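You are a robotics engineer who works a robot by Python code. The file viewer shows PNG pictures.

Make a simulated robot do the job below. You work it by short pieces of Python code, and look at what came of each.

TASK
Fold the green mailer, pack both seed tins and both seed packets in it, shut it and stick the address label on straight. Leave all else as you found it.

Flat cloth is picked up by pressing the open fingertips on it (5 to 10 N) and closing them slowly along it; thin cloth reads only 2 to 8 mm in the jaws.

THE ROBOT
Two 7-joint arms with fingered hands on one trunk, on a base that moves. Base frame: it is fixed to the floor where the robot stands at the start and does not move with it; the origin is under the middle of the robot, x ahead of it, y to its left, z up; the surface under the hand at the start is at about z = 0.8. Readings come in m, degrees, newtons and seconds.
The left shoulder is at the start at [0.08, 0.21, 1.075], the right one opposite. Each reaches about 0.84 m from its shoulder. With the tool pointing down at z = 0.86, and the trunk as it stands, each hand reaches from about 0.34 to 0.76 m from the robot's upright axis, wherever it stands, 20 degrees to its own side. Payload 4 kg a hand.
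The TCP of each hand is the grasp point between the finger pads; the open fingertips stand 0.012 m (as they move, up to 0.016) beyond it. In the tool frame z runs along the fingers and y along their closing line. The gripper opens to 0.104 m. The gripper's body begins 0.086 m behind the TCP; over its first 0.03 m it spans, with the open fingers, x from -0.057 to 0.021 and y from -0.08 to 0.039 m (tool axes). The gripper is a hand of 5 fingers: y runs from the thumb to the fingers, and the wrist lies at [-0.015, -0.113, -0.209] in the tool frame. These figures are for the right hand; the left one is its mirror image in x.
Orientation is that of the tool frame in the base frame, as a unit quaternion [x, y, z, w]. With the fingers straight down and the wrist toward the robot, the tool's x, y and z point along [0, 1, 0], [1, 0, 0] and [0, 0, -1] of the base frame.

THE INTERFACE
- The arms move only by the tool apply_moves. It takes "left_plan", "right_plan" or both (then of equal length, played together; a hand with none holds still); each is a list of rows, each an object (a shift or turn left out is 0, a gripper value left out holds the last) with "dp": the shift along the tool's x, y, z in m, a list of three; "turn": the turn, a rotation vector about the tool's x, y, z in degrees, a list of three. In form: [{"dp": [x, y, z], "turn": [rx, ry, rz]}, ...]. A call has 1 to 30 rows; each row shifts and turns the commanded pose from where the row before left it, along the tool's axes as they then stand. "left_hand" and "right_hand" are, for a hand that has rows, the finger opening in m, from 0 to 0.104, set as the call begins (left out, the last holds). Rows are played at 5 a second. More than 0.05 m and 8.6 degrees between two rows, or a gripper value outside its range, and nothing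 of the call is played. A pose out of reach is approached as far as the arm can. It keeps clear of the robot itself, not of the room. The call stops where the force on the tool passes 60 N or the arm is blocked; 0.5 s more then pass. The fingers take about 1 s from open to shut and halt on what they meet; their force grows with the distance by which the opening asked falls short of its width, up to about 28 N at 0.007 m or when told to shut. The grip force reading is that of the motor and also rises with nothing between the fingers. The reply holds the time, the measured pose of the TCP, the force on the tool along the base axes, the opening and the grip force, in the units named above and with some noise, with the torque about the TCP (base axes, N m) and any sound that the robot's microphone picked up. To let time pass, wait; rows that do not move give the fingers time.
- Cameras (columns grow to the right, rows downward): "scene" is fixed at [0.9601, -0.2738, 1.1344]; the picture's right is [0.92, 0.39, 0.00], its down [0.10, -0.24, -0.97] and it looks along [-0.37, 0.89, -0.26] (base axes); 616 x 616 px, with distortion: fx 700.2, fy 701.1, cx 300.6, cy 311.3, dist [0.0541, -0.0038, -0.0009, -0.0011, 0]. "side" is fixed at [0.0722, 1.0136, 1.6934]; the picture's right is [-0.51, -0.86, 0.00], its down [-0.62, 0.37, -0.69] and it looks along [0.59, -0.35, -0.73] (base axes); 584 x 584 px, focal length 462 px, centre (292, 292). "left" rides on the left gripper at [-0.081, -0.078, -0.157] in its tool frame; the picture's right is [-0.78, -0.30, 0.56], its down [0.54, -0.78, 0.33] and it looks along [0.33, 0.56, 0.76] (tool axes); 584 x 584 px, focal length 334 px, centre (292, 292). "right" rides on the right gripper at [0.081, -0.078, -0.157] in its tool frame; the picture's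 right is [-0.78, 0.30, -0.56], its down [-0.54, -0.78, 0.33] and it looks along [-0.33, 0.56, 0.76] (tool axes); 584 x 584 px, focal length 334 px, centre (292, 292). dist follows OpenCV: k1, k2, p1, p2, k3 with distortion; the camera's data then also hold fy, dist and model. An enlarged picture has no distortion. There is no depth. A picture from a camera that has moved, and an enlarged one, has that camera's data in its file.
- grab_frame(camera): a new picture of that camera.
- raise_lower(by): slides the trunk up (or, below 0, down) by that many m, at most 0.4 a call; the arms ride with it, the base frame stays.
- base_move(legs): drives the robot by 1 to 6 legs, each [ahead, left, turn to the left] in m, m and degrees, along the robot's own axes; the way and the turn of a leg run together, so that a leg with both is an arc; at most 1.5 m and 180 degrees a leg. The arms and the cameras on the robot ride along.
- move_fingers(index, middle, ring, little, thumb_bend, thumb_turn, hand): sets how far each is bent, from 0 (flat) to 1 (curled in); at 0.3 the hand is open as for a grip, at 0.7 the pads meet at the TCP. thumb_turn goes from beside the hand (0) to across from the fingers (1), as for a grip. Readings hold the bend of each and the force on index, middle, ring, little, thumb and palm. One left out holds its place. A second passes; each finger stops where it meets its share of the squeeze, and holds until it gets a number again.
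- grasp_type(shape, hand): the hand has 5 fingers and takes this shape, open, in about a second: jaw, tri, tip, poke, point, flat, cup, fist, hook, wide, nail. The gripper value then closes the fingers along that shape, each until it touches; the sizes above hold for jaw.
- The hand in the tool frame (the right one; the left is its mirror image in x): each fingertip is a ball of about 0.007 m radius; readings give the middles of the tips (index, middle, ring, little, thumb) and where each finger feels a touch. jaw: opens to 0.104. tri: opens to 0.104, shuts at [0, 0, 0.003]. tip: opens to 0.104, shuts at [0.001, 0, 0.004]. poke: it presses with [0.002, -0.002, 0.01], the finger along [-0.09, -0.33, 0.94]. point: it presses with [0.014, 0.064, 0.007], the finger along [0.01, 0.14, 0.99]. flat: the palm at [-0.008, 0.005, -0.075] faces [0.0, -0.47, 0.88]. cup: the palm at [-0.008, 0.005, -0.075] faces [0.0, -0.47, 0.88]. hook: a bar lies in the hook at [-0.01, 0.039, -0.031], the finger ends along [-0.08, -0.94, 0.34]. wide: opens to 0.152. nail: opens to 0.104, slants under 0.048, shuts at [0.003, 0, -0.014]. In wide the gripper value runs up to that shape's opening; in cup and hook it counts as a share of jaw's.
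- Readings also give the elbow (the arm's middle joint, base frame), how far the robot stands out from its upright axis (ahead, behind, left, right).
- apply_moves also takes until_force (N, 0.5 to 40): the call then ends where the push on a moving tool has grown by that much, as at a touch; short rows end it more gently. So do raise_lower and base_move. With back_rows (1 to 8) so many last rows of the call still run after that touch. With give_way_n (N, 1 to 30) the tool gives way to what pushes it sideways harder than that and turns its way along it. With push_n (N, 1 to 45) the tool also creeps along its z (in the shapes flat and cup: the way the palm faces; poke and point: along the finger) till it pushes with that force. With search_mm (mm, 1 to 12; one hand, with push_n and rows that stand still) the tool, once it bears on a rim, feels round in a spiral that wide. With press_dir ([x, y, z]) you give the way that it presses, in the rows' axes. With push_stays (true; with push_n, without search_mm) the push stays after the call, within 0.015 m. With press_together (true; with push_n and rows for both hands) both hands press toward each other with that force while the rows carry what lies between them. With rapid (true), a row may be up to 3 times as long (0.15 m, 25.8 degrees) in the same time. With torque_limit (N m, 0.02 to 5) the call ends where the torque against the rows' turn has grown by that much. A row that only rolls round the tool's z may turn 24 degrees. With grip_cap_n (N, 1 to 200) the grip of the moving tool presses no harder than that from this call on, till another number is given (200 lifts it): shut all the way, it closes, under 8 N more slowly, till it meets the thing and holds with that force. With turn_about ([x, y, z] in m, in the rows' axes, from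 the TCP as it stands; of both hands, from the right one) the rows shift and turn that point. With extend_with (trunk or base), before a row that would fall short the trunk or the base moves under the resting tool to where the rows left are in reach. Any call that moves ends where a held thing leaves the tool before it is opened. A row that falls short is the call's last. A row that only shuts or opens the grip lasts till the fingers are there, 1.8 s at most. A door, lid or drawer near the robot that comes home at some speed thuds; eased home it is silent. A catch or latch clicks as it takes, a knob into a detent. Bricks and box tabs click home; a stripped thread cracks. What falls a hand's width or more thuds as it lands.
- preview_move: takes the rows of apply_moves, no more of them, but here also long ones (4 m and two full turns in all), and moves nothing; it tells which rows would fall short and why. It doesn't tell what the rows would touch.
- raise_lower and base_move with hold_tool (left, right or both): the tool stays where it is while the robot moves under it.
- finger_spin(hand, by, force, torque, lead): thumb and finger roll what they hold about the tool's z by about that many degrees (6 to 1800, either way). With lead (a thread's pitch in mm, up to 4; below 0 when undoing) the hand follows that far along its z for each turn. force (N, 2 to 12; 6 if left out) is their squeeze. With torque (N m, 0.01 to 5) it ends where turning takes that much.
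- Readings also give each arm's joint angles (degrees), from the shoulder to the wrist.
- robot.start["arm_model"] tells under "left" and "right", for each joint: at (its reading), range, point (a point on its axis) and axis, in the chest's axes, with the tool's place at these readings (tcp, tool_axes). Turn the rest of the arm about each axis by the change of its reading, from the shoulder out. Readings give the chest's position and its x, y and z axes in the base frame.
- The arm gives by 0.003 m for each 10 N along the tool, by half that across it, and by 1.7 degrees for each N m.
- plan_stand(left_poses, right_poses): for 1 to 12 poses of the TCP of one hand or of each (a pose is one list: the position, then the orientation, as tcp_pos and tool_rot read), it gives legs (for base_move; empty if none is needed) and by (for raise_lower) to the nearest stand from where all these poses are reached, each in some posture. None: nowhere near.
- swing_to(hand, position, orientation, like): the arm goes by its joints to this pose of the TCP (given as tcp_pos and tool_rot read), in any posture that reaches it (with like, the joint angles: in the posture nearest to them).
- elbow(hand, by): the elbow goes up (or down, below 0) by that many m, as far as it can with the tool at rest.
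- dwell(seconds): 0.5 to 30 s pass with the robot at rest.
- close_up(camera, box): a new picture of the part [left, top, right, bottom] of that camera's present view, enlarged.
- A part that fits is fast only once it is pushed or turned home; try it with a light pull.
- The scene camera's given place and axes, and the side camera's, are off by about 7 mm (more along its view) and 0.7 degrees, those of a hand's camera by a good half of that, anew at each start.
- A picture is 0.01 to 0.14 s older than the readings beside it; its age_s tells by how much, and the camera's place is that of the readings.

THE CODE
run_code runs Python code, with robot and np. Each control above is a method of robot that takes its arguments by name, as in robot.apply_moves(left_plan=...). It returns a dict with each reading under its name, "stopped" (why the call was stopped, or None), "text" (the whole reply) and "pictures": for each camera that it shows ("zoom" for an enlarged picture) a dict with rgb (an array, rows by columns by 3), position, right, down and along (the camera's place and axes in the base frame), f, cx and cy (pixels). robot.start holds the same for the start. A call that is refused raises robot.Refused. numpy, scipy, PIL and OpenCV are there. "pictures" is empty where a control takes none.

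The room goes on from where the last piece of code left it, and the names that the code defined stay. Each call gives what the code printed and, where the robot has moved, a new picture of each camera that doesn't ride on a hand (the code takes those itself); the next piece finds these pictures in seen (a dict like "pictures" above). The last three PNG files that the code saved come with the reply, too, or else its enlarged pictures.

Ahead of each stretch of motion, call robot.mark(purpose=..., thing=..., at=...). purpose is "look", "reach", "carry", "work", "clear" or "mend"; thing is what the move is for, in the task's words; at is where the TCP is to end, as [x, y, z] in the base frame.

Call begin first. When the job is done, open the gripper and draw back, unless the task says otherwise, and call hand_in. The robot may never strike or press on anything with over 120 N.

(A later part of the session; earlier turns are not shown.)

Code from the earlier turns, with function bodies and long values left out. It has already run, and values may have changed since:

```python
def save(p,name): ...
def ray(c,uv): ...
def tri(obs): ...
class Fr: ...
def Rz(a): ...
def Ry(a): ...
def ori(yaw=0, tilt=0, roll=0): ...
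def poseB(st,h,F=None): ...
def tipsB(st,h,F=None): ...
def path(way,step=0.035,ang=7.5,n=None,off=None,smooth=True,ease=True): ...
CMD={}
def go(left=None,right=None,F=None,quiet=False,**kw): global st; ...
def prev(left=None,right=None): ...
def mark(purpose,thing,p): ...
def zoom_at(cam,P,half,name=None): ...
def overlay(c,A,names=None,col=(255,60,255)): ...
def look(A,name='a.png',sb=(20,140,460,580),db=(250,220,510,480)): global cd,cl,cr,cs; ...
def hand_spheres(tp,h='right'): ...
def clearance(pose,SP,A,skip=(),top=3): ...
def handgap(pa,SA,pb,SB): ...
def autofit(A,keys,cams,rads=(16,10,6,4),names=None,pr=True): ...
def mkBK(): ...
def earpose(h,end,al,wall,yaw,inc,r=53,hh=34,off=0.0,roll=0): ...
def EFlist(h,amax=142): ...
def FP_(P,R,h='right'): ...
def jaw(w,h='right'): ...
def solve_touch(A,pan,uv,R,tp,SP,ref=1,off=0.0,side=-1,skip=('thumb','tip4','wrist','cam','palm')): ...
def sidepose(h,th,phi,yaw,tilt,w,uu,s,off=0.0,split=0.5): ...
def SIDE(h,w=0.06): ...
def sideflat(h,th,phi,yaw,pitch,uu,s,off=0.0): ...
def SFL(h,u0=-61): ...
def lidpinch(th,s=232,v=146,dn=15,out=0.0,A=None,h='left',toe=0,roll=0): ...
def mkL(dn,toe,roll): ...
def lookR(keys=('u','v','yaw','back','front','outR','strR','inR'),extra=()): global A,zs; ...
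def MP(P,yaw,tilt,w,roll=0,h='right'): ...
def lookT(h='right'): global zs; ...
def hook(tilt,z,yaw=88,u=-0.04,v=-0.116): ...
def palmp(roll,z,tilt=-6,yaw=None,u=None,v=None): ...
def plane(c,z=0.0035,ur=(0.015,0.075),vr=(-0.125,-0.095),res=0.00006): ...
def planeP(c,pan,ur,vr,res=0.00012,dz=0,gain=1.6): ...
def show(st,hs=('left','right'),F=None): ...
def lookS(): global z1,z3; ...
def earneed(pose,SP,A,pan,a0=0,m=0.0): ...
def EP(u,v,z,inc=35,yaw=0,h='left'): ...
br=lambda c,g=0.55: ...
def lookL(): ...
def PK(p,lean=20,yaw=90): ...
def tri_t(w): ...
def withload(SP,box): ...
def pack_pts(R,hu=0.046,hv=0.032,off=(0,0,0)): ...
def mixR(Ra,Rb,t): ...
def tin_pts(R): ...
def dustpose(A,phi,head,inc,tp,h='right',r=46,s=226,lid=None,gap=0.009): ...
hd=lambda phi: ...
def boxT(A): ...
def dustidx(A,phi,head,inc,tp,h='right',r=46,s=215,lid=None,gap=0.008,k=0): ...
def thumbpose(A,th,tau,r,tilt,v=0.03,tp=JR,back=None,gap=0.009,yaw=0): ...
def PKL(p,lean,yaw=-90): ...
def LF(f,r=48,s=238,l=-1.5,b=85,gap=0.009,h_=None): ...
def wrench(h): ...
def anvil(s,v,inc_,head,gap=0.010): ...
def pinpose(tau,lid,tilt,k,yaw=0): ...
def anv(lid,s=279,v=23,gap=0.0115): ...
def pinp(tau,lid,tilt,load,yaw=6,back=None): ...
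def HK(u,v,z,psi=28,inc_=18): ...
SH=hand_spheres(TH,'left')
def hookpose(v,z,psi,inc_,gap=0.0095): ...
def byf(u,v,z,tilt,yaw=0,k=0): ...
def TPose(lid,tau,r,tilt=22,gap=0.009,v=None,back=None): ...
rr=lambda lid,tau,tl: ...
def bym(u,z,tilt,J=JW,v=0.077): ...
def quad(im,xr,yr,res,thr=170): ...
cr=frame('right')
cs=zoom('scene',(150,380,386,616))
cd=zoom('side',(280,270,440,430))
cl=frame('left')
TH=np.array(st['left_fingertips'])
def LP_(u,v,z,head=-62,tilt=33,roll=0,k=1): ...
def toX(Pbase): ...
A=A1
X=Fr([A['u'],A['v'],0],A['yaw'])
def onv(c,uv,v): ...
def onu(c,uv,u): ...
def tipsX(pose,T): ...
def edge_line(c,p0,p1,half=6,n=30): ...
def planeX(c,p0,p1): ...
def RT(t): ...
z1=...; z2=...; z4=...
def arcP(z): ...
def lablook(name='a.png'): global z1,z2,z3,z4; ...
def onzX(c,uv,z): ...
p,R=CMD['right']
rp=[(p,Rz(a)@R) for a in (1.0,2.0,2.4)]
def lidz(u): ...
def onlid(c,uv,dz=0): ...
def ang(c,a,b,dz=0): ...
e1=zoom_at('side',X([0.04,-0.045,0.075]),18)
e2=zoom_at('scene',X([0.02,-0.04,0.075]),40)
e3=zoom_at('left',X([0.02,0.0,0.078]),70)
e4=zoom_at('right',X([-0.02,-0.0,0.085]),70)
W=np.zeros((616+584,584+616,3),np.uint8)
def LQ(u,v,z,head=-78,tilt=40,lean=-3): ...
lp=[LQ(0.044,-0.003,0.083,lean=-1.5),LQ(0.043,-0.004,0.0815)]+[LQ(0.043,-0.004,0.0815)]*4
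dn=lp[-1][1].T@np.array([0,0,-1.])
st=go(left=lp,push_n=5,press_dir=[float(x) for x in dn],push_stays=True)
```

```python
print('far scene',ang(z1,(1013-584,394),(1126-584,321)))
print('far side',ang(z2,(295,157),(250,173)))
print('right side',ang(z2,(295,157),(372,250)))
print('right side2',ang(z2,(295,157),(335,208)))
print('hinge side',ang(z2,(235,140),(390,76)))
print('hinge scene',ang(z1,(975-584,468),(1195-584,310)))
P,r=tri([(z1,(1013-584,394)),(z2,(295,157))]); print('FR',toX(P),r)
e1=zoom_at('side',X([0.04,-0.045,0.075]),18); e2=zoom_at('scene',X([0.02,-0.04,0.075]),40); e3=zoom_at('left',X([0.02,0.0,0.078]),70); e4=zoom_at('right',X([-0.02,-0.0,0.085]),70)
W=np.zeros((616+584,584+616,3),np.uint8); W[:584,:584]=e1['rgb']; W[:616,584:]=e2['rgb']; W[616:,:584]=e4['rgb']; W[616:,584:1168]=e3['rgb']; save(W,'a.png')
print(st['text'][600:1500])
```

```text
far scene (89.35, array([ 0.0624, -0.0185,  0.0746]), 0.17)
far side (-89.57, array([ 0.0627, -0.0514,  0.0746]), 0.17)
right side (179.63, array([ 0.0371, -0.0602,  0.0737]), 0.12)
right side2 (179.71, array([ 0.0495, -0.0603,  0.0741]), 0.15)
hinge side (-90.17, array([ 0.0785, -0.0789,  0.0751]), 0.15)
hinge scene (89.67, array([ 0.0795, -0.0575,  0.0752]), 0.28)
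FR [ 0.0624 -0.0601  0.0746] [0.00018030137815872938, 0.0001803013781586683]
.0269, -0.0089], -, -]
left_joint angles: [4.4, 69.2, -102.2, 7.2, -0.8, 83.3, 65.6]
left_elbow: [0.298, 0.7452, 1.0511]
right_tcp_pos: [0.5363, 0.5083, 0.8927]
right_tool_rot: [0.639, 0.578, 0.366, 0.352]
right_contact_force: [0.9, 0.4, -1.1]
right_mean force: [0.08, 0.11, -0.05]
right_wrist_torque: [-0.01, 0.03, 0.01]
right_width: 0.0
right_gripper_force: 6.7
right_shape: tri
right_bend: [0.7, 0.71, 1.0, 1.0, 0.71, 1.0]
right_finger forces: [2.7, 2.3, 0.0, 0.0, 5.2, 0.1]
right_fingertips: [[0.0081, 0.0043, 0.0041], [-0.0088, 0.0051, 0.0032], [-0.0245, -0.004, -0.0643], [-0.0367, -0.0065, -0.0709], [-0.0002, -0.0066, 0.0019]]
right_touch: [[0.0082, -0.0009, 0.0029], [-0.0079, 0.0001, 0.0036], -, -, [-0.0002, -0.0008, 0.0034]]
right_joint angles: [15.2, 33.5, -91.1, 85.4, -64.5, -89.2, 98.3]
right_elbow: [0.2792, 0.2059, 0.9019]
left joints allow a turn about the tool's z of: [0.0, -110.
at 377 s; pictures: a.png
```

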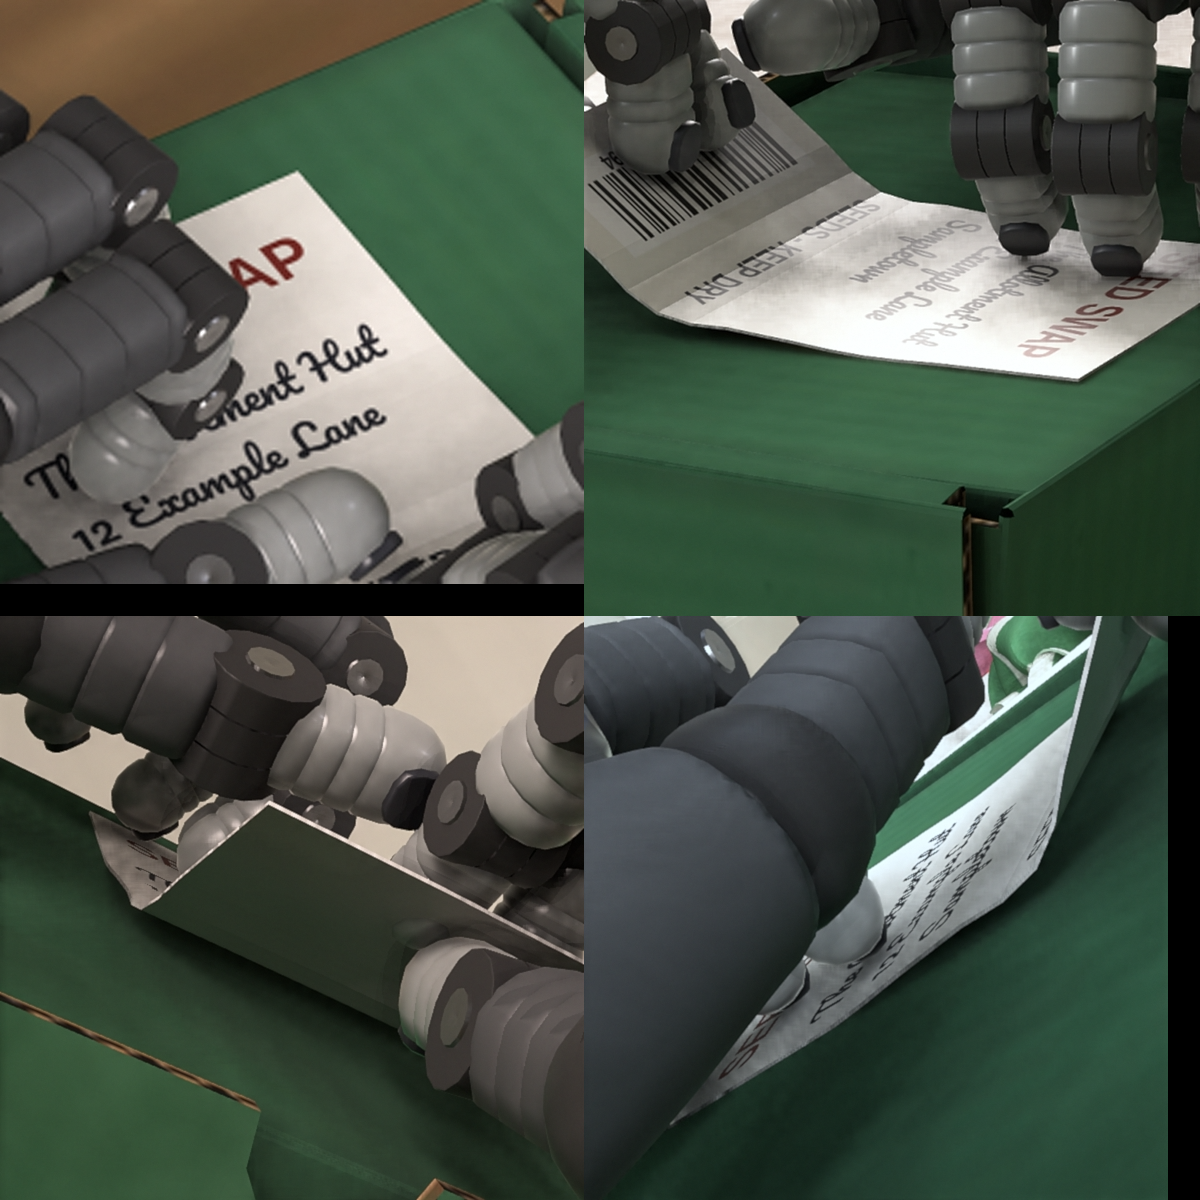

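```python
PL=poseB(st,'left'); PR=poseB(st,'right')
print(np.round(X.inv(PR[0]),4),np.round(X.inv(CMD['right'][0]),4))
T10=tri_t(0.010); print(np.round(T10,4)); SP10=hand_spheres(T10,'right')
def RW(u,v,z,head=0,tilt=0,roll=0):
    R=X.R@ori(head,tilt,roll); return (X([u,v,z])-R@((T10[0]+T10[1])/2),R)
for head in (-15,0,15,30):
  for (u,v) in ((0.045,-0.045),(0.03,-0.042),(0.02,-0.04),(0,-0.04),(-0.02,-0.04),(-0.045,-0.04)):
    P=RW(u,v,lidz(u)+0.007,head,0); print(head,u,v,handgap(PL,SH,P,SP10),clearance(P,SP10,A,skip=('tip0','tip1','tip4'),top=1))
print(tipsX(RW(0.03,-0.042,0.08,0,0),T10))
```

```text
[-0.0372 -0.0201  0.0927] [-0.0377 -0.0207  0.0935]
[[ 0.0082  0.012   0.0041]
 [-0.0093  0.0122  0.004 ]
 [-0.0247 -0.008  -0.0528]
 [-0.0375 -0.0082 -0.0583]
 [ 0.0005 -0.0129  0.003 ]]
-15 0.045 -0.045 prox0/thumb 12 ['dist0-lid 7']
-15 0.03 -0.042 tip4/thumb 12 ['dist0-lid 7']
-15 0.02 -0.04 tip4/thumb 8 ['dist0-lid 7']
-15 0 -0.04 prox0/prox0 11 ['dist0-lid 7']
-15 -0.02 -0.04 prox0/prox0 17 ['dist0-lid 7']
-15 -0.045 -0.04 tip4/prox0 16 ['thumb-front 7']
0 0.045 -0.045 tip1/tip0 14 ['dist0-lid 7']
0 0.03 -0.042 dist1/dist0 10 ['dist0-lid 7']
0 0.02 -0.04 prox1/prox0 7 ['dist0-lid 7']
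0 0 -0.04 prox0/prox0 6 ['dist0-lid 7']
0 -0.02 -0.04 prox0/prox0 14 ['dist0-lid 7']
0 -0.045 -0.04 tip4/prox0 10 ['thumb-front 7']
15 0.045 -0.045 dist1/dist0 13 ['dist1-lid 7']
15 0.03 -0.042 prox1/prox0 5 ['dist1-lid 7']
15 0.02 -0.04 prox1/prox0 3 ['dist1-lid 7']
15 0 -0.04 prox0/prox0 1 ['dist1-lid 7']
15 -0.02 -0.04 tip4/dist0 11 ['dist1-lid 7']
15 -0.045 -0.04 tip4/prox0 6 ['thumb-front 7']
30 0.045 -0.045 prox1/prox0 9 ['dist1-lid 7']
30 0.03 -0.042 prox1/prox0 1 ['dist1-lid 7']
30 0.02 -0.04 prox1/prox0 0 ['dist1-lid 7']
30 0 -0.04 prox0/prox0 -1 ['dist1-lid 7']
30 -0.02 -0.04 tip4/prox0 6 ['dist1-lid 7']
30 -0.045 -0.04 tip4/prox0 4 ['thumb-front 7']
[[ 0.03  -0.033  0.08 ]
 [ 0.03  -0.051  0.08 ]
 [ 0.01  -0.066  0.137]
 [ 0.01  -0.079  0.142]
 [ 0.005 -0.041  0.081]]
at 377 s; pictures: none, as the robot has not moved
```

```python
p,R=CMD['right']; zt=R[:,2]
d=lambda u,v,z: X.R@np.array([u,v,z])
rp=[(p+d(-0.0015,-0.001,0.002),R),(p+d(-0.003,-0.002,0.0035),R),(p+d(-0.003,-0.003,0.004)-zt*0.008,R),(p+d(-0.003,-0.005,0.004)-zt*0.020,R),(p+d(-0.003,-0.008,0.004)-zt*0.029,R)]
for P in rp: print(np.round(X.inv(P[0]),3),handgap(PL,SH,P,SP10),clearance(P,SP10,A,top=2))
if prev(right=rp):
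    mark('clear','address label',rp[-1][0]); st=go(right=rp,right_hand=0.009)
    print(np.round([X.inv(t) for t in tipsB(st,'right')],4)); print(st['left_finger forces'])
    lablook()
```

```text
[-0.039 -0.022  0.095] tip4/tip0 0 ['thumb-front 3', 'tip4-lid 6']
[-0.041 -0.023  0.097] tip4/tip0 2 ['thumb-front 5', 'tip4-lid 7']
[-0.048 -0.024  0.101] tip4/tip0 7 ['thumb-front 9', 'tip4-lid 12']
[-0.058 -0.026  0.107] tip4/tip0 18 ['thumb-front 15', 'tip4-lid 18']
[-0.066 -0.029  0.112] tip4/tip0 27 ['tip4-front 19', 'tip4-lid 23']
every row is in reach
t 378.7 stopped None
  right p [-0.0675 -0.0566  0.1107] z [ 0.85 -0.19 -0.48] y [ 0.46 -0.17  0.87] F [ 0.1 -0.1 -0.5] w 0.0092 ff [0.0, 0.0, 0.1, 0.0, 0.8, 0.0] 
     q [18.0, 32.1, -95.0, 92.5, -66.1, -92.9, 93.8] elb [-0.357 -0.309  0.097]
  >> ['left_still pressing with: 5']
[[-0.0585 -0.0206  0.1175]
 [-0.0591 -0.0383  0.1181]
 [-0.125  -0.0538  0.1368]
 [-0.1323 -0.0659  0.137 ]
 [-0.07   -0.0283  0.1016]]
[0.0, 5.6, 0.0, 0.0, 0.0, 0.0]
at 379 s; pictures: scene, side, a.png
```

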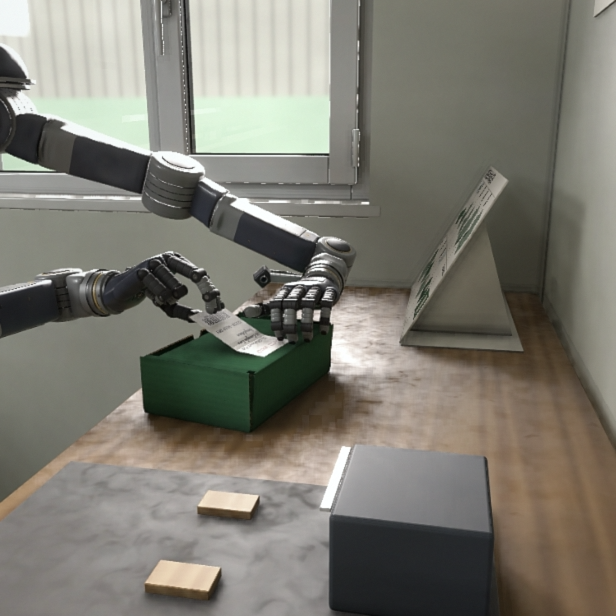

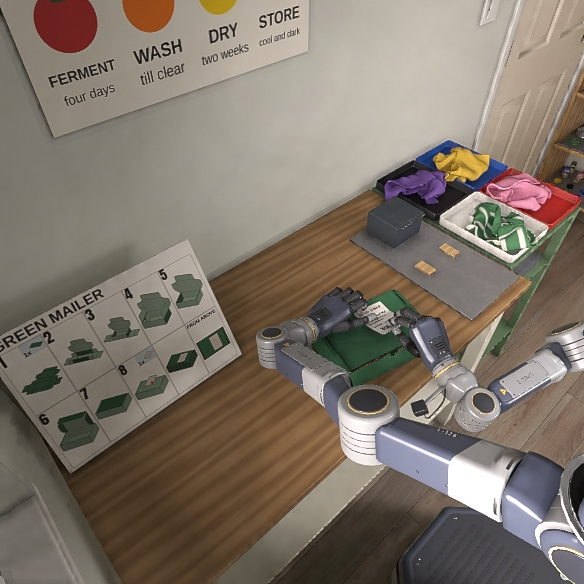

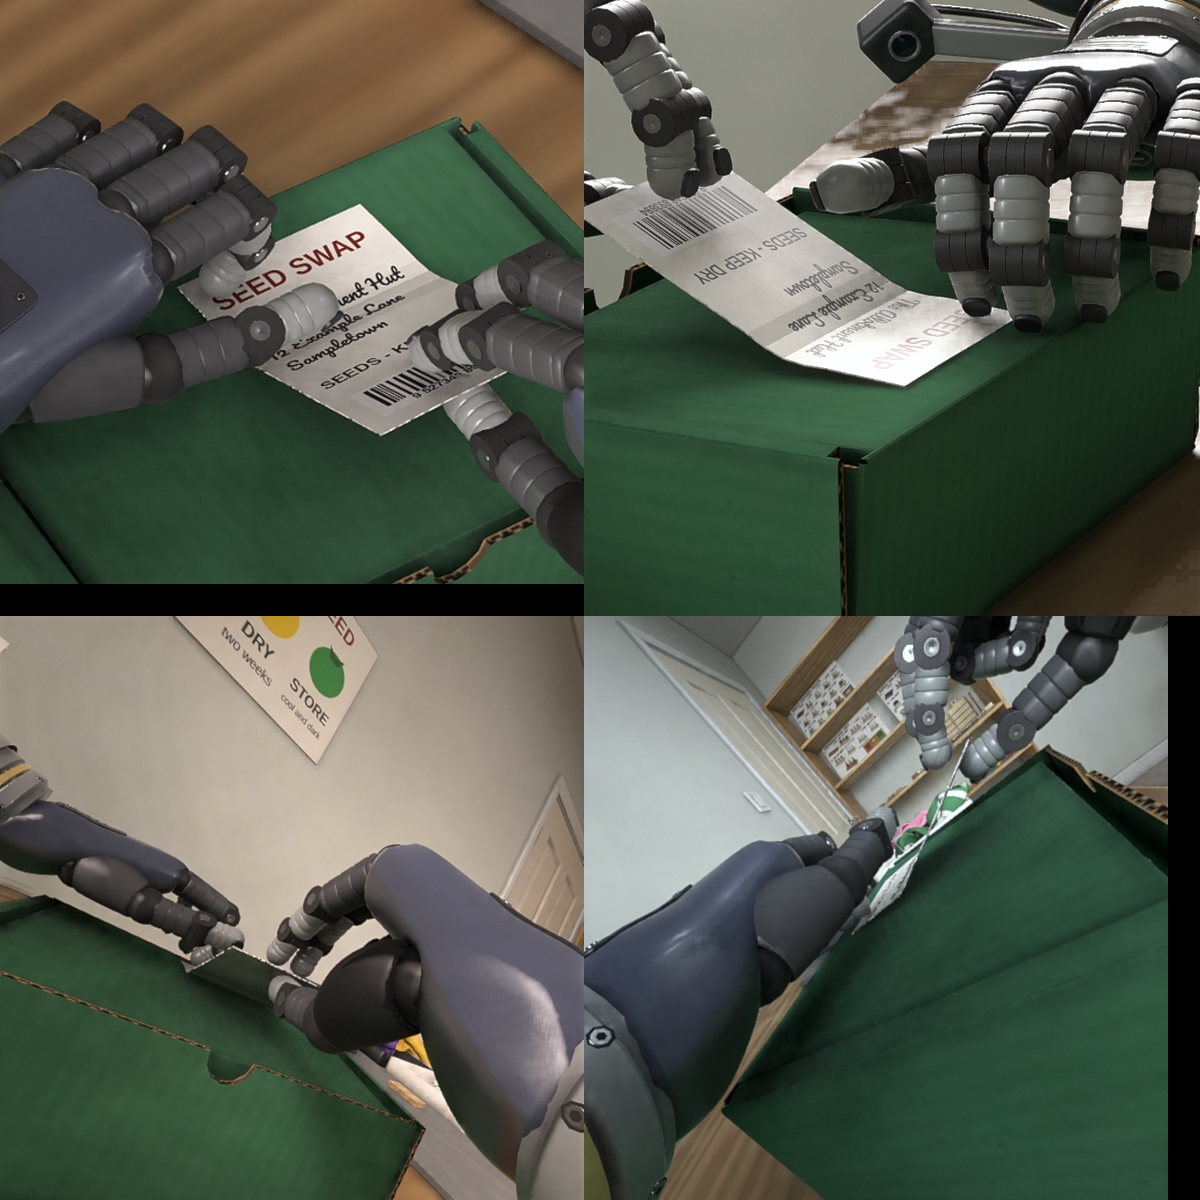

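```python
print(st['text'])
Pt=tipsB(st,'right')[4]
e1=zoom_at('side',Pt,16); e2=zoom_at('scene',Pt,28); e3=zoom_at('left',Pt,50); e4=zoom_at('right',Pt,50)
W=np.zeros((616+584,584+616,3),np.uint8); W[:584,:584]=e1['rgb']; W[:616,584:]=e2['rgb']; W[616:,:584]=e4['rgb']; W[616:,584:1168]=e3['rgb']; save(W,'a.png')
```

```text
time: 378.7
left_tcp_pos: [0.6038, 0.5411, 0.8494]
left_tool_rot: [0.933, 0.068, 0.053, 0.348]
left_contact_force: [-1.6, 0.8, 5.1]
left_still pressing with: 5
left_wrist_torque: [-0.13, -0.09, -0.04]
left_width: 0.04
left_gripper_force: 0.0
left_shape: hook
left_bend: [0.6, 0.53, 0.58, 0.68, 0.77, 0.14]
left_finger forces: [0.0, 5.6, 0.0, 0.0, 0.0, 0.0]
left_fingertips: [[-0.0079, 0.0323, -0.0161], [0.0098, 0.0362, -0.0103], [0.0282, 0.0312, -0.0158], [0.0462, 0.0206, -0.0297], [-0.0492, 0.0471, -0.0426]]
left_touch: [-, [0.006, 0.032, -0.0029], -, -, -]
left_joint angles: [4.7, 69.4, -102.2, 7.9, -0.9, 83.2, 65.7]
left_elbow: [0.2986, 0.744, 1.0495]
right_tcp_pos: [0.507, 0.5004, 0.9107]
right_tool_rot: [0.639, 0.578, 0.367, 0.352]
right_contact_force: [0.1, -0.1, -0.5]
right_wrist_torque: [-0.01, 0.01, 0.0]
right_width: 0.0092
right_gripper_force: 0.0
right_shape: tri
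right_bend: [0.68, 0.68, 1.0, 1.0, 0.65, 1.0]
right_finger forces: [0.0, 0.0, 0.1, 0.0, 0.8, 0.0]
right_fingertips: [[0.0091, 0.0091, 0.0035], [-0.0085, 0.0105, 0.0025], [-0.0245, -0.004, -0.0643], [-0.0367, -0.0065, -0.0709], [0.0002, -0.0098, 0.0011]]
right_touch: [-, -, -, -, [-0.0004, -0.0026, 0.0008]]
right_joint angles: [18.0, 32.1, -95.0, 92.5, -66.1, -92.9, 93.8]
right_elbow: [0.2702, 0.1973, 0.8972]
right joints allow a turn about the tool's z of: [120.0, -130.0]
trunk travel left (down, up): [-0.527, 0.313]
robot x, y, heading: [-0.0036, 0.4275, 11.1]
stands out: [0.683, 0.27, 0.309, 0.338]
chest position: [-0.0039, 0.4288, 1.1507]
chest axes: [[0.9809, 0.1945, -0.0022], [-0.1945, 0.9809, -0.0004], [0.0021, 0.0008, 1.0]]
at 379 s; pictures: a.png
```

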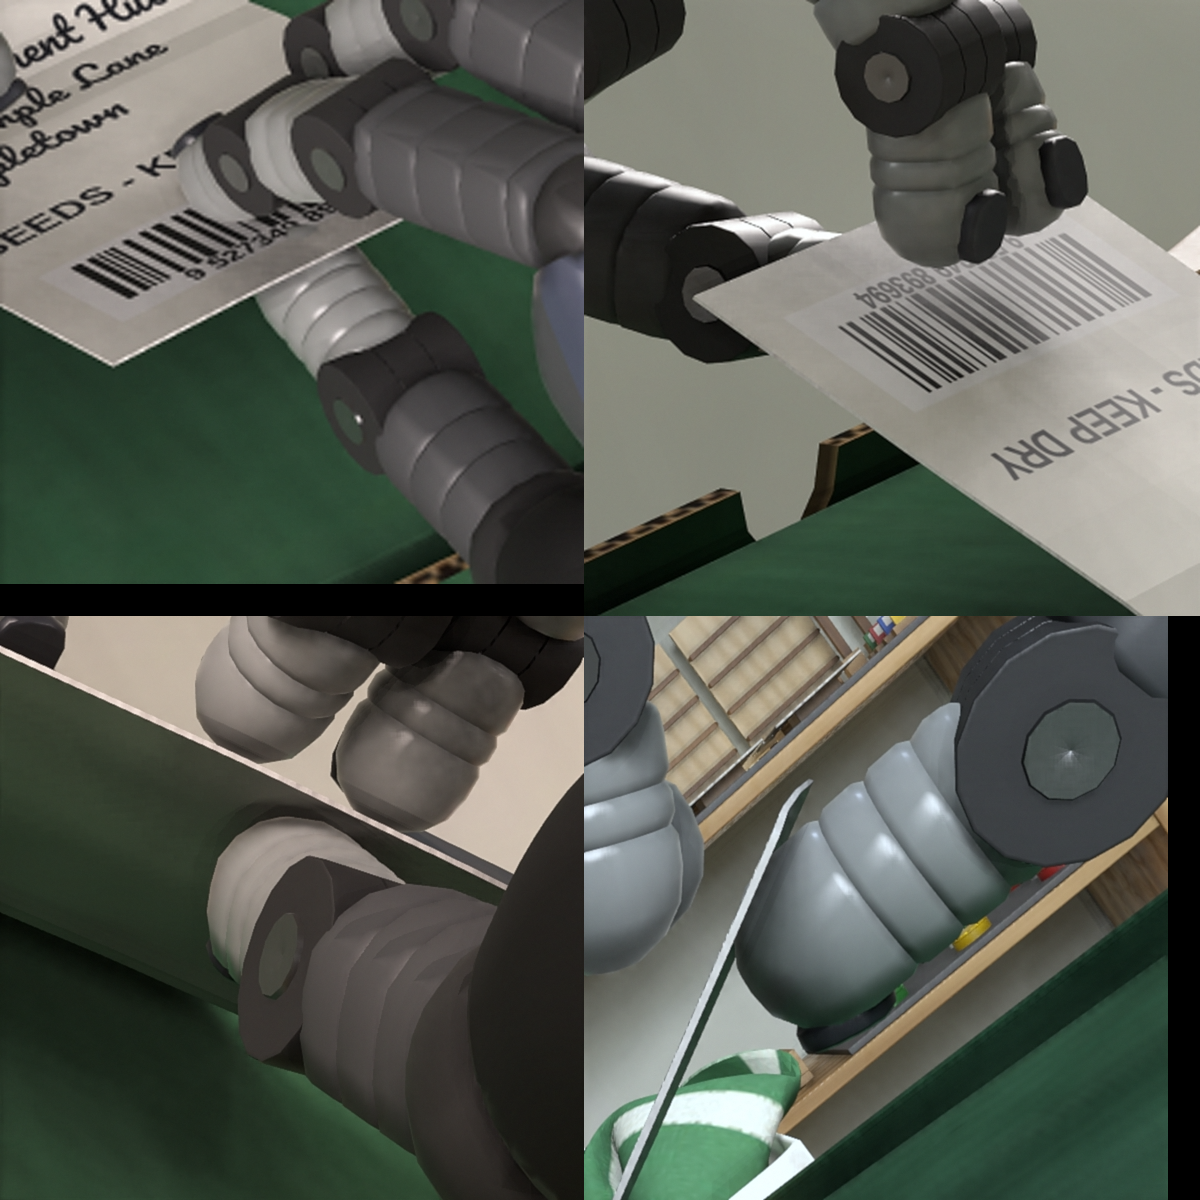

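```python
st=robot.dwell(seconds=0.6)
print('\n'.join(l for l in st['text'].split('\n') if any(k in l for k in ('force','touch','torque','width','sound','press'))))
A0=dict(A); X0=X
look(None,'a.png',sb=(120,240,360,480),db=(295,270,435,410))
A2=dict(A); dd=X.R@np.array([-0.027,-0.004,0]); A2['u']+=dd[0]; A2['v']+=dd[1]
A2=autofit(A2,['u','v','yaw'],[cs,cd,cr],(16,10,6,4),names=['base','front','back','outL','outR','strL','strR'])
ims=[overlay(c,A2) for c in (cd,cs,cr,cl)]
W=np.zeros((616+584,584+616,3),np.uint8); W[:584,:584]=ims[0]; W[:616,584:]=ims[1]; W[616:,:584]=ims[2]; W[616:,584:1168]=ims[3]; save(W,'b.png')
```

```text
left_contact_force: [-1.7, -0.7, 5.1]
left_mean force: [-1.65, -0.45, 4.99]
left_still pressing with: 5
left_wrist_torque: [-0.07, -0.08, -0.02]
left_width: 0.04
left_gripper_force: 0.0
left_finger forces: [0.1, 5.4, 0.0, 0.0, 0.1, 0.0]
left_touch: [-, [0.0065, 0.0316, -0.0025], -, -, -]
right_contact_force: [0.6, 0.2, 0.9]
right_mean force: [0.13, 0.06, -0.19]
right_wrist_torque: [0.0, 0.02, -0.01]
right_width: 0.0082
right_gripper_force: 0.1
right_finger forces: [0.0, 0.0, 0.0, 0.1, 0.8, 0.0]
right_touch: [-, -, -, -, [0.0014, -0.0041, 0.003]]
fit u=-0.0261(0.2) v=-0.0448(0.4) yaw=-12.6(0.2) n 227 med 0.83
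at 380 s; pictures: scene, side, a.png, b.png
```

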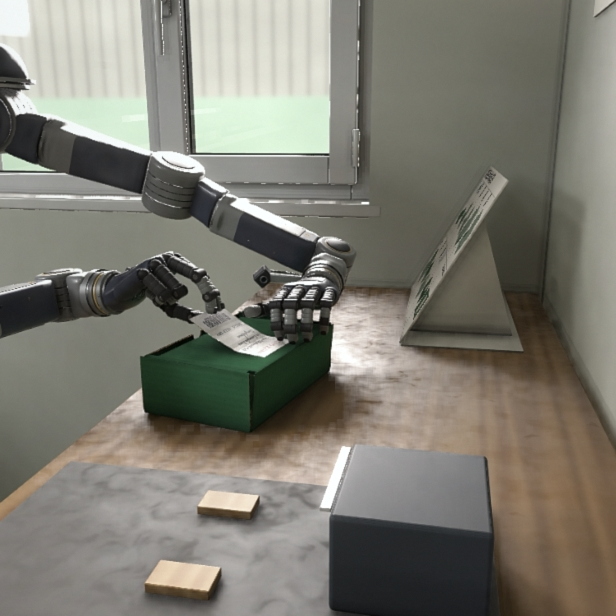

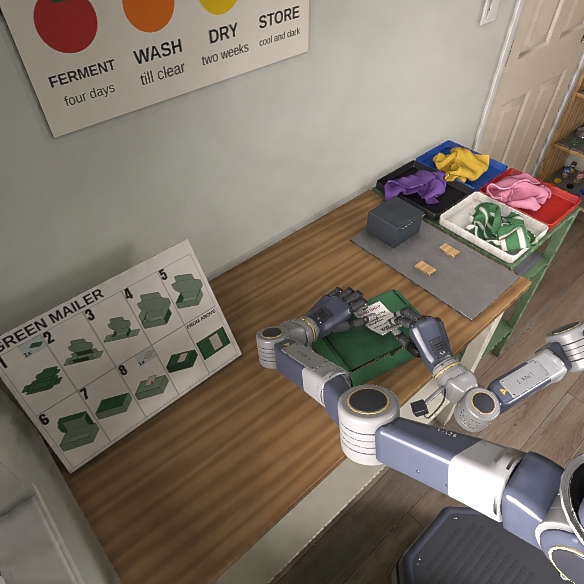

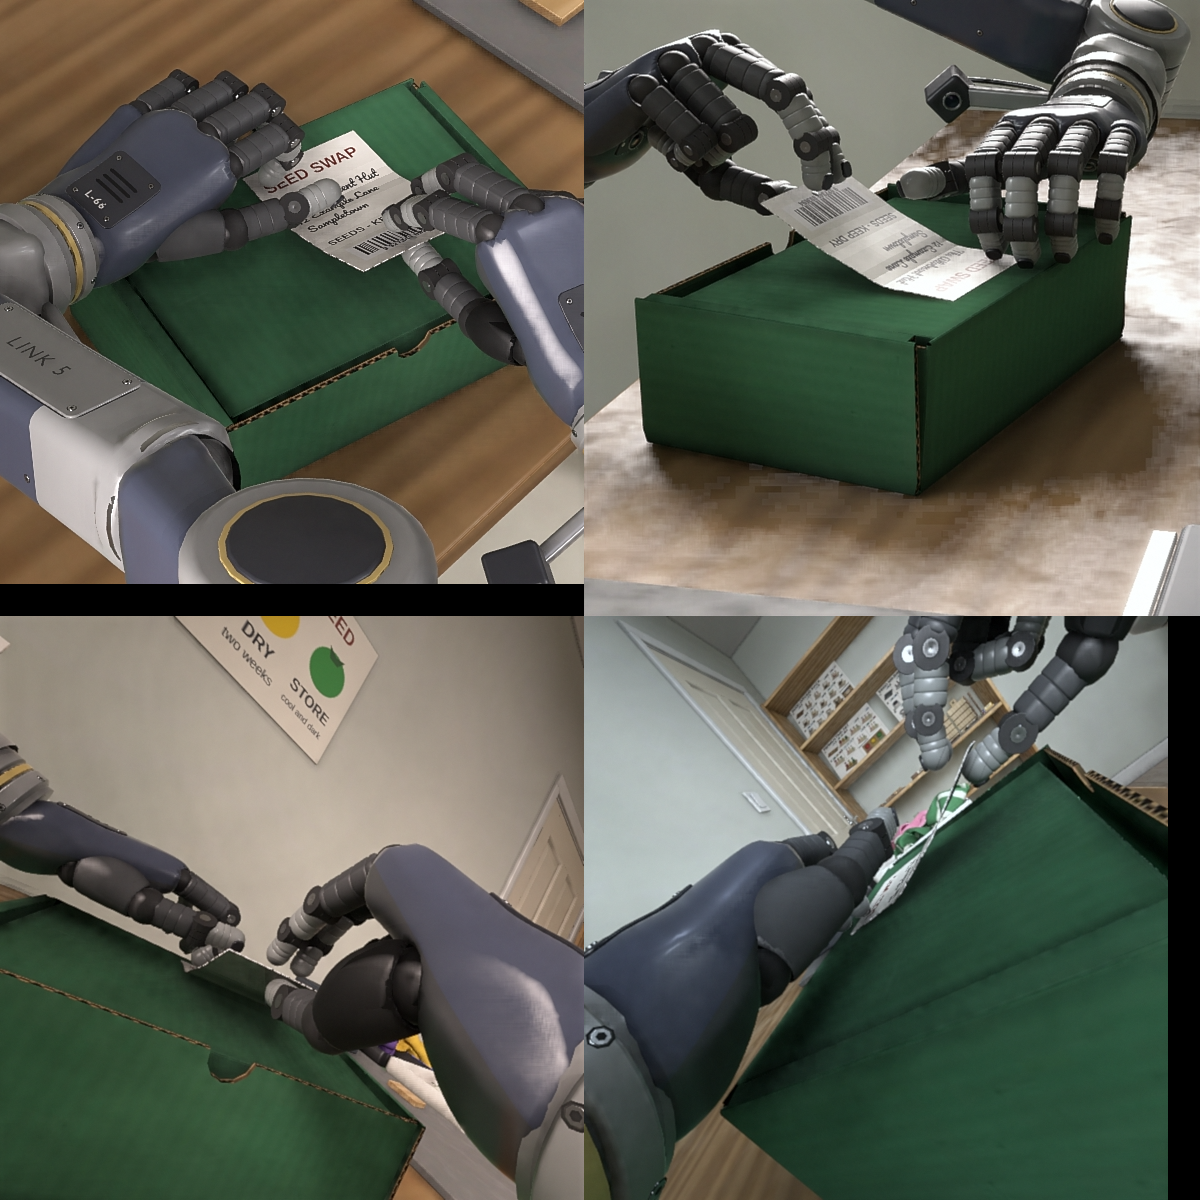

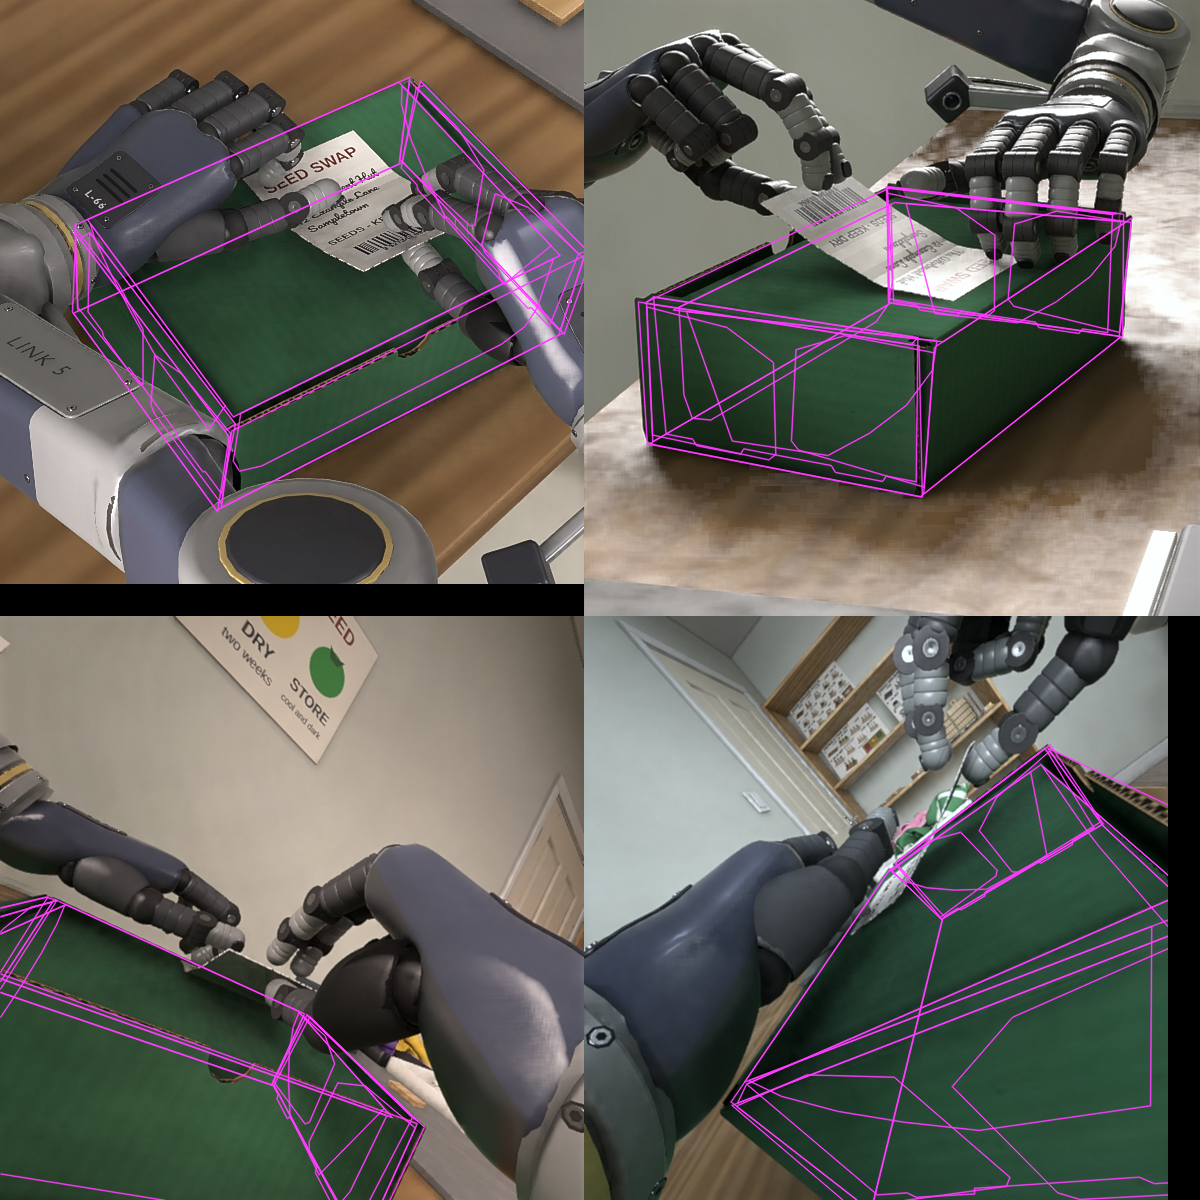

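```python
A=A2; X=Fr([A['u'],A['v'],0],A['yaw'])
print(np.round([X.inv(t) for t in tipsB(st,'right')],4)); print(np.round([X.inv(t) for t in tipsB(st,'left')],4))
p,R=CMD['right']
rp=[(p+d(-0.005*k,0,-0.0008*k),R) for k in range(1,6)]
print(clearance(rp[-1],SP10,A,top=2))
if prev(right=rp):
    mark('mend','address label',rp[-1][0]); st=go(right=rp,until_force=2.5)
    print(np.round([X.inv(t) for t in tipsB(st,'right')],4)); print(st['left_finger forces'],st['left_contact_force'])
    lablook()
```

```text
[[-0.03   -0.0123  0.1174]
 [-0.0308 -0.0299  0.118 ]
 [-0.0968 -0.0449  0.1367]
 [-0.1042 -0.0569  0.1369]
 [-0.0408 -0.0196  0.1003]]
[[0.0508 0.0071 0.0822]
 [0.0695 0.0039 0.0813]
 [0.0861 0.0147 0.0831]
 [0.1002 0.035  0.0876]
 [0.0076 0.005  0.1097]]
['thumb-front 15', 'tip4-lid 19']
every row is in reach
t 381.0 stopped None
  right p [-0.0927 -0.0516  0.1082] z [ 0.85 -0.19 -0.48] y [ 0.46 -0.17  0.87] F [ 0.  -0.4  0.1] w 0.0079 ff [0.1, 0.0, 0.0, 0.1, 0.7, 0.1] 
     q [17.9, 29.6, -97.4, 94.3, -68.8, -95.9, 92.8] elb [-0.367 -0.302  0.091]
  >> ['left_still pressing with: 5']
[[-0.0558 -0.0128  0.115 ]
 [-0.0566 -0.0304  0.1156]
 [-0.1226 -0.0454  0.1343]
 [-0.13   -0.0574  0.1345]
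 [-0.0669 -0.0203  0.0963]]
[0.0, 4.8, 0.0, 0.0, 0.1, 0.0] [-1.0, 0.8, 4.7]
at 381 s; pictures: scene, side, a.png
```

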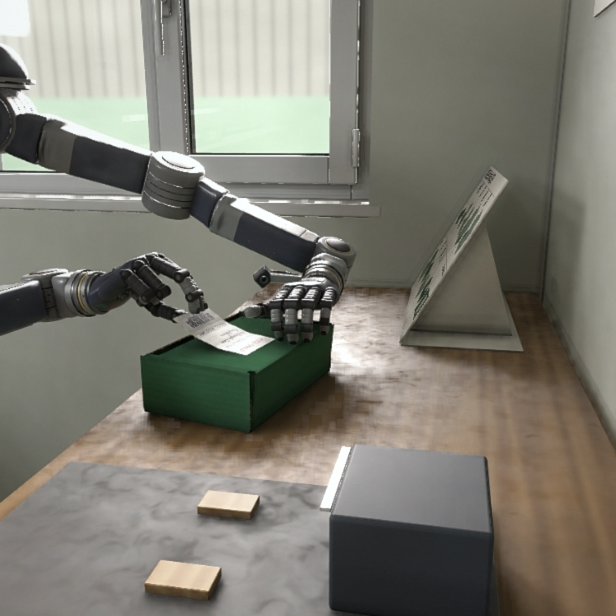

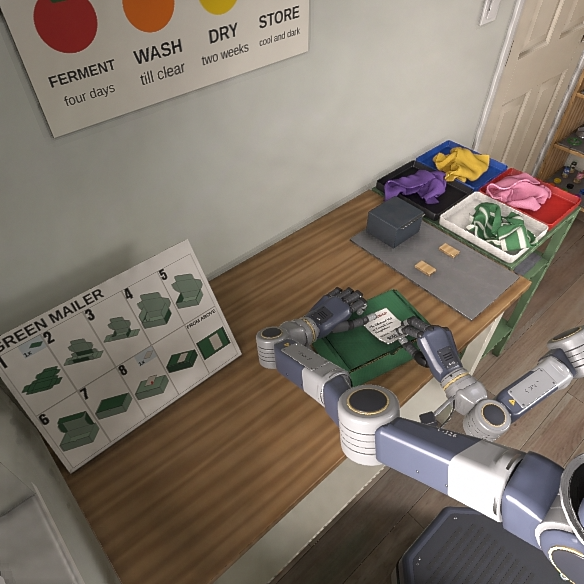

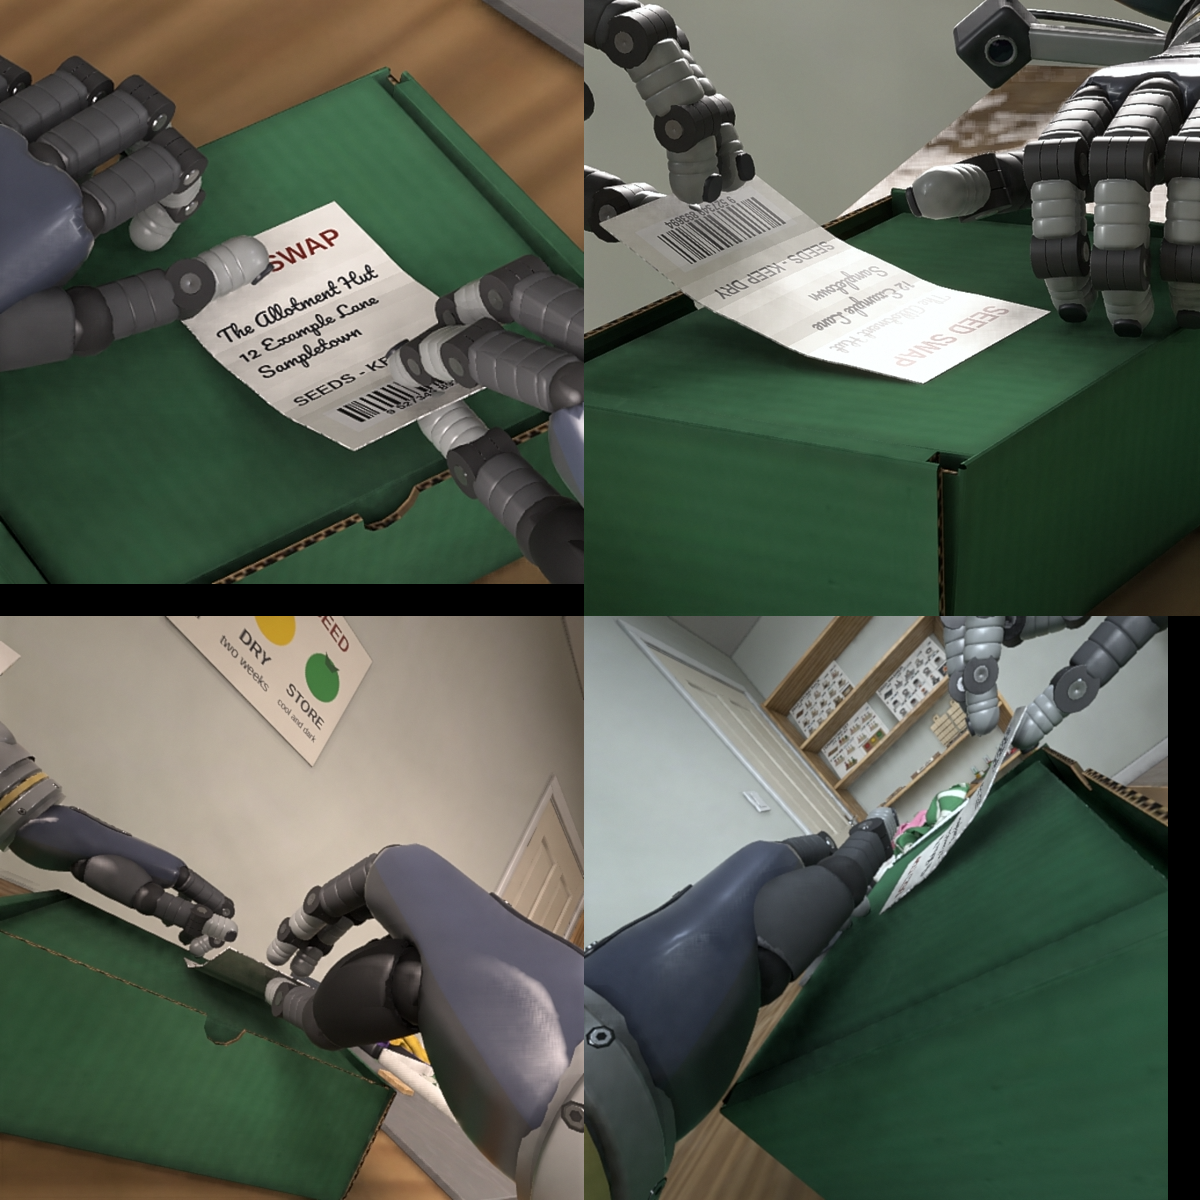

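```python
print('\n'.join(l for l in st['text'].split('\n') if l.startswith('right')))
Pt=tipsB(st,'right')[4]
e1=zoom_at('side',Pt,12); e2=zoom_at('scene',Pt+np.array([0,0,0.006]),18); e3=zoom_at('left',Pt+np.array([0,0,0.004]),35); e4=zoom_at('right',Pt,45)
W=np.zeros((616+584,584+616,3),np.uint8); W[:584,:584]=e1['rgb']; W[:616,584:]=e2['rgb']; W[616:,:584]=e4['rgb']; W[616:,584:1168]=e3['rgb']; save(W,'a.png')
print('far scene',ang(z1,(923-584,382),(1048-584,312)))
print('far side',ang(z2,(335,202),(272,228)))
print('right side',ang(z2,(335,202),(390,262)))
print('hinge side',ang(z2,(215,138),(380,70)))
```

```text
right_tcp_pos: [0.4812, 0.5006, 0.9082]
right_tool_rot: [0.639, 0.578, 0.367, 0.352]
right_contact_force: [0.1, -0.4, 0.1]
right_wrist_torque: [0.0, -0.01, 0.04]
right_width: 0.0079
right_gripper_force: 0.0
right_shape: tri
right_bend: [0.68, 0.68, 1.0, 1.0, 0.66, 1.0]
right_finger forces: [0.1, 0.0, 0.0, 0.1, 0.7, 0.1]
right_fingertips: [[0.0091, 0.0091, 0.0035], [-0.0085, 0.0105, 0.0025], [-0.0245, -0.004, -0.0643], [-0.0367, -0.0065, -0.0709], [0.0, -0.0121, 0.0028]]
right_touch: [-, -, -, -, [0.0002, -0.0053, 0.0027]]
right_joint angles: [17.9, 29.6, -97.4, 94.3, -68.8, -95.9, 92.8]
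right_elbow: [0.2598, 0.2025, 0.8906]
right joints allow a turn about the tool's z of: [120.0, -140.0]
far scene (88.83, array([ 0.0371, -0.0299,  0.0737]), 0.03)
far side (-91.18, array([ 0.0378, -0.0477,  0.0737]), 0.14)
right side (-176.69, array([ 0.02  , -0.0614,  0.0731]), 0.16)
hinge side (-90.54, array([ 0.0793, -0.0768,  0.0752]), 0.12)
at 381 s; pictures: a.png
```

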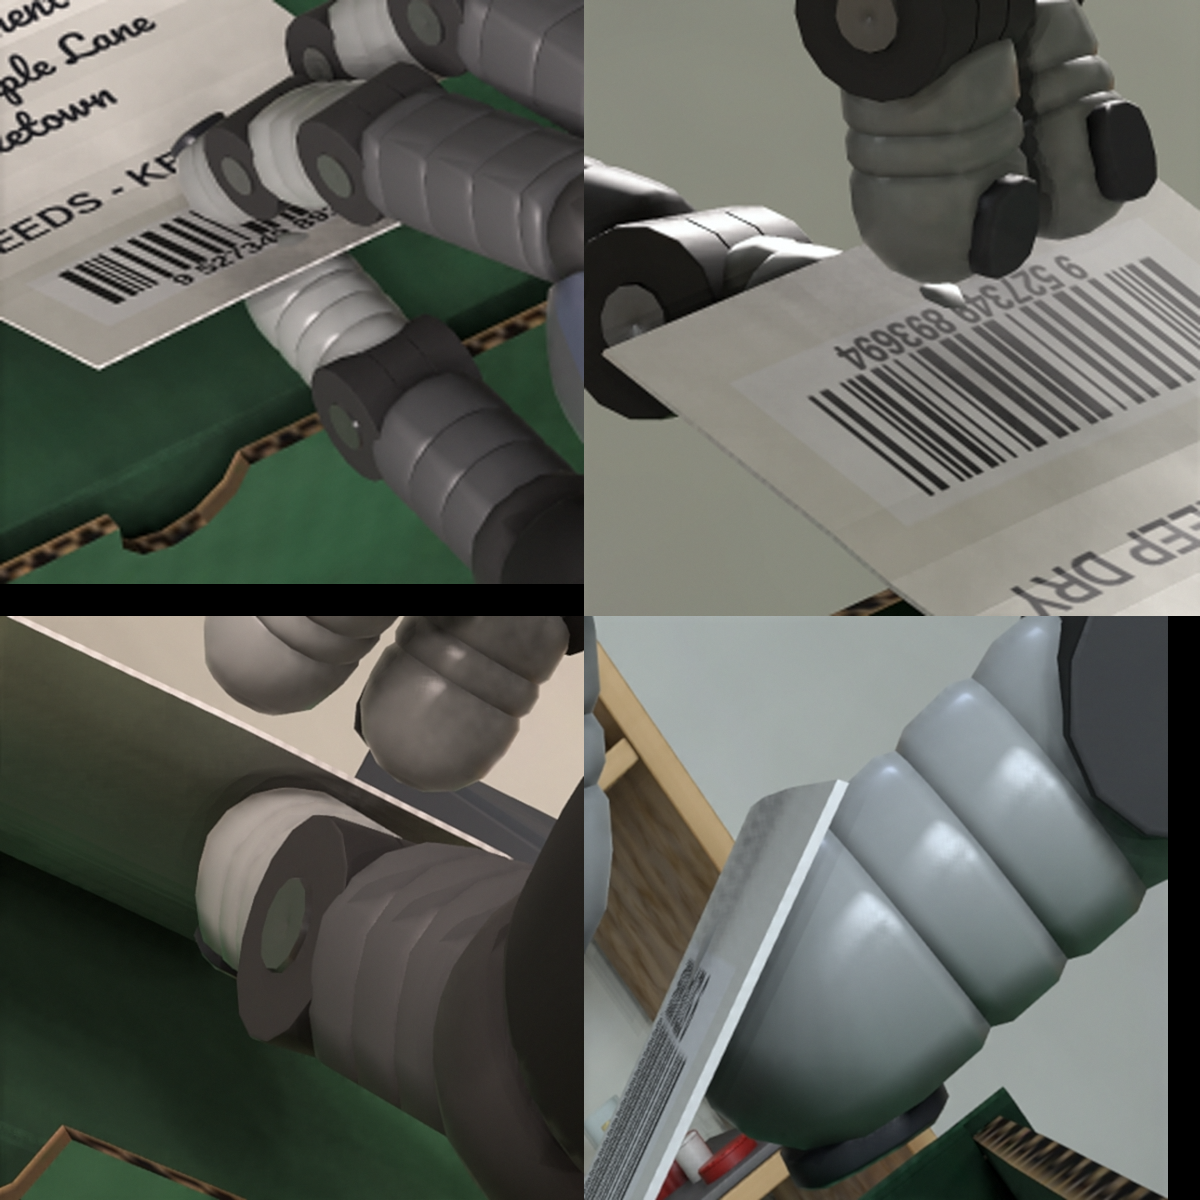

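```python
p,R=CMD['right']; CMD['left']=poseB(st,'left')
d=lambda u,v,z: X.R@np.array([u,v,z])
fr=[0,0,0.12,0.35,0.6,0.82,0.95,1.0]
rp=[(p+d(0.0215*f,0.0005*f,-0.009*f),R) for f in fr]
Lh=LQ(0.042,-0.003,0.0885,head=-85,lean=-4.5)
lp=path([CMD['left'],LQ(0.066,0.003,0.090,head=-80,lean=-3.5),LQ(0.052,0.0,0.092,head=-83,lean=-4),Lh],n=8)
for (P,Q) in zip(rp,lp): print(np.round(X.inv(P[0]),3),tipsX(Q,TH)[[0,4]].tolist(),handgap(Q,SH,P,SP10),clearance(P,SP10,A,top=1))
print(tipsX(Lh,TH)); print(prev(left=lp,right=rp))
```

```text
[-0.063 -0.021  0.108] [[0.05, 0.008, 0.085], [0.007, 0.006, 0.113]] tip4/tip0 48 ['thumb-front 15']
[-0.063 -0.021  0.108] [[0.048, 0.008, 0.09], [0.005, 0.007, 0.117]] tip4/tip0 46 ['thumb-front 15']
[-0.06  -0.02   0.106] [[0.045, 0.008, 0.091], [0.002, 0.007, 0.118]] tip4/tip0 41 ['thumb-front 14']
[-0.055 -0.02   0.104] [[0.04, 0.007, 0.092], [-0.003, 0.007, 0.119]] tip4/tip0 32 ['thumb-front 12']
[-0.05  -0.02   0.102] [[0.035, 0.007, 0.092], [-0.008, 0.007, 0.119]] tip4/tip0 23 ['thumb-front 10']
[-0.045 -0.02   0.1  ] [[0.031, 0.006, 0.092], [-0.013, 0.007, 0.118]] tip4/tip0 16 ['thumb-front 8']
[-0.042 -0.02   0.099] [[0.026, 0.004, 0.09], [-0.018, 0.006, 0.116]] tip4/tip0 10 ['thumb-front 7']
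[-0.041 -0.02   0.099] [[0.024, 0.004, 0.088], [-0.02, 0.006, 0.115]] tip4/tip0 8 ['thumb-front 6']
[[ 0.024  0.004  0.088]
 [ 0.042 -0.003  0.088]
 [ 0.06   0.008  0.09 ]
 [ 0.076  0.026  0.095]
 [-0.02   0.006  0.115]]
every row is in reach
True
at 381 s; pictures: scene, side
```

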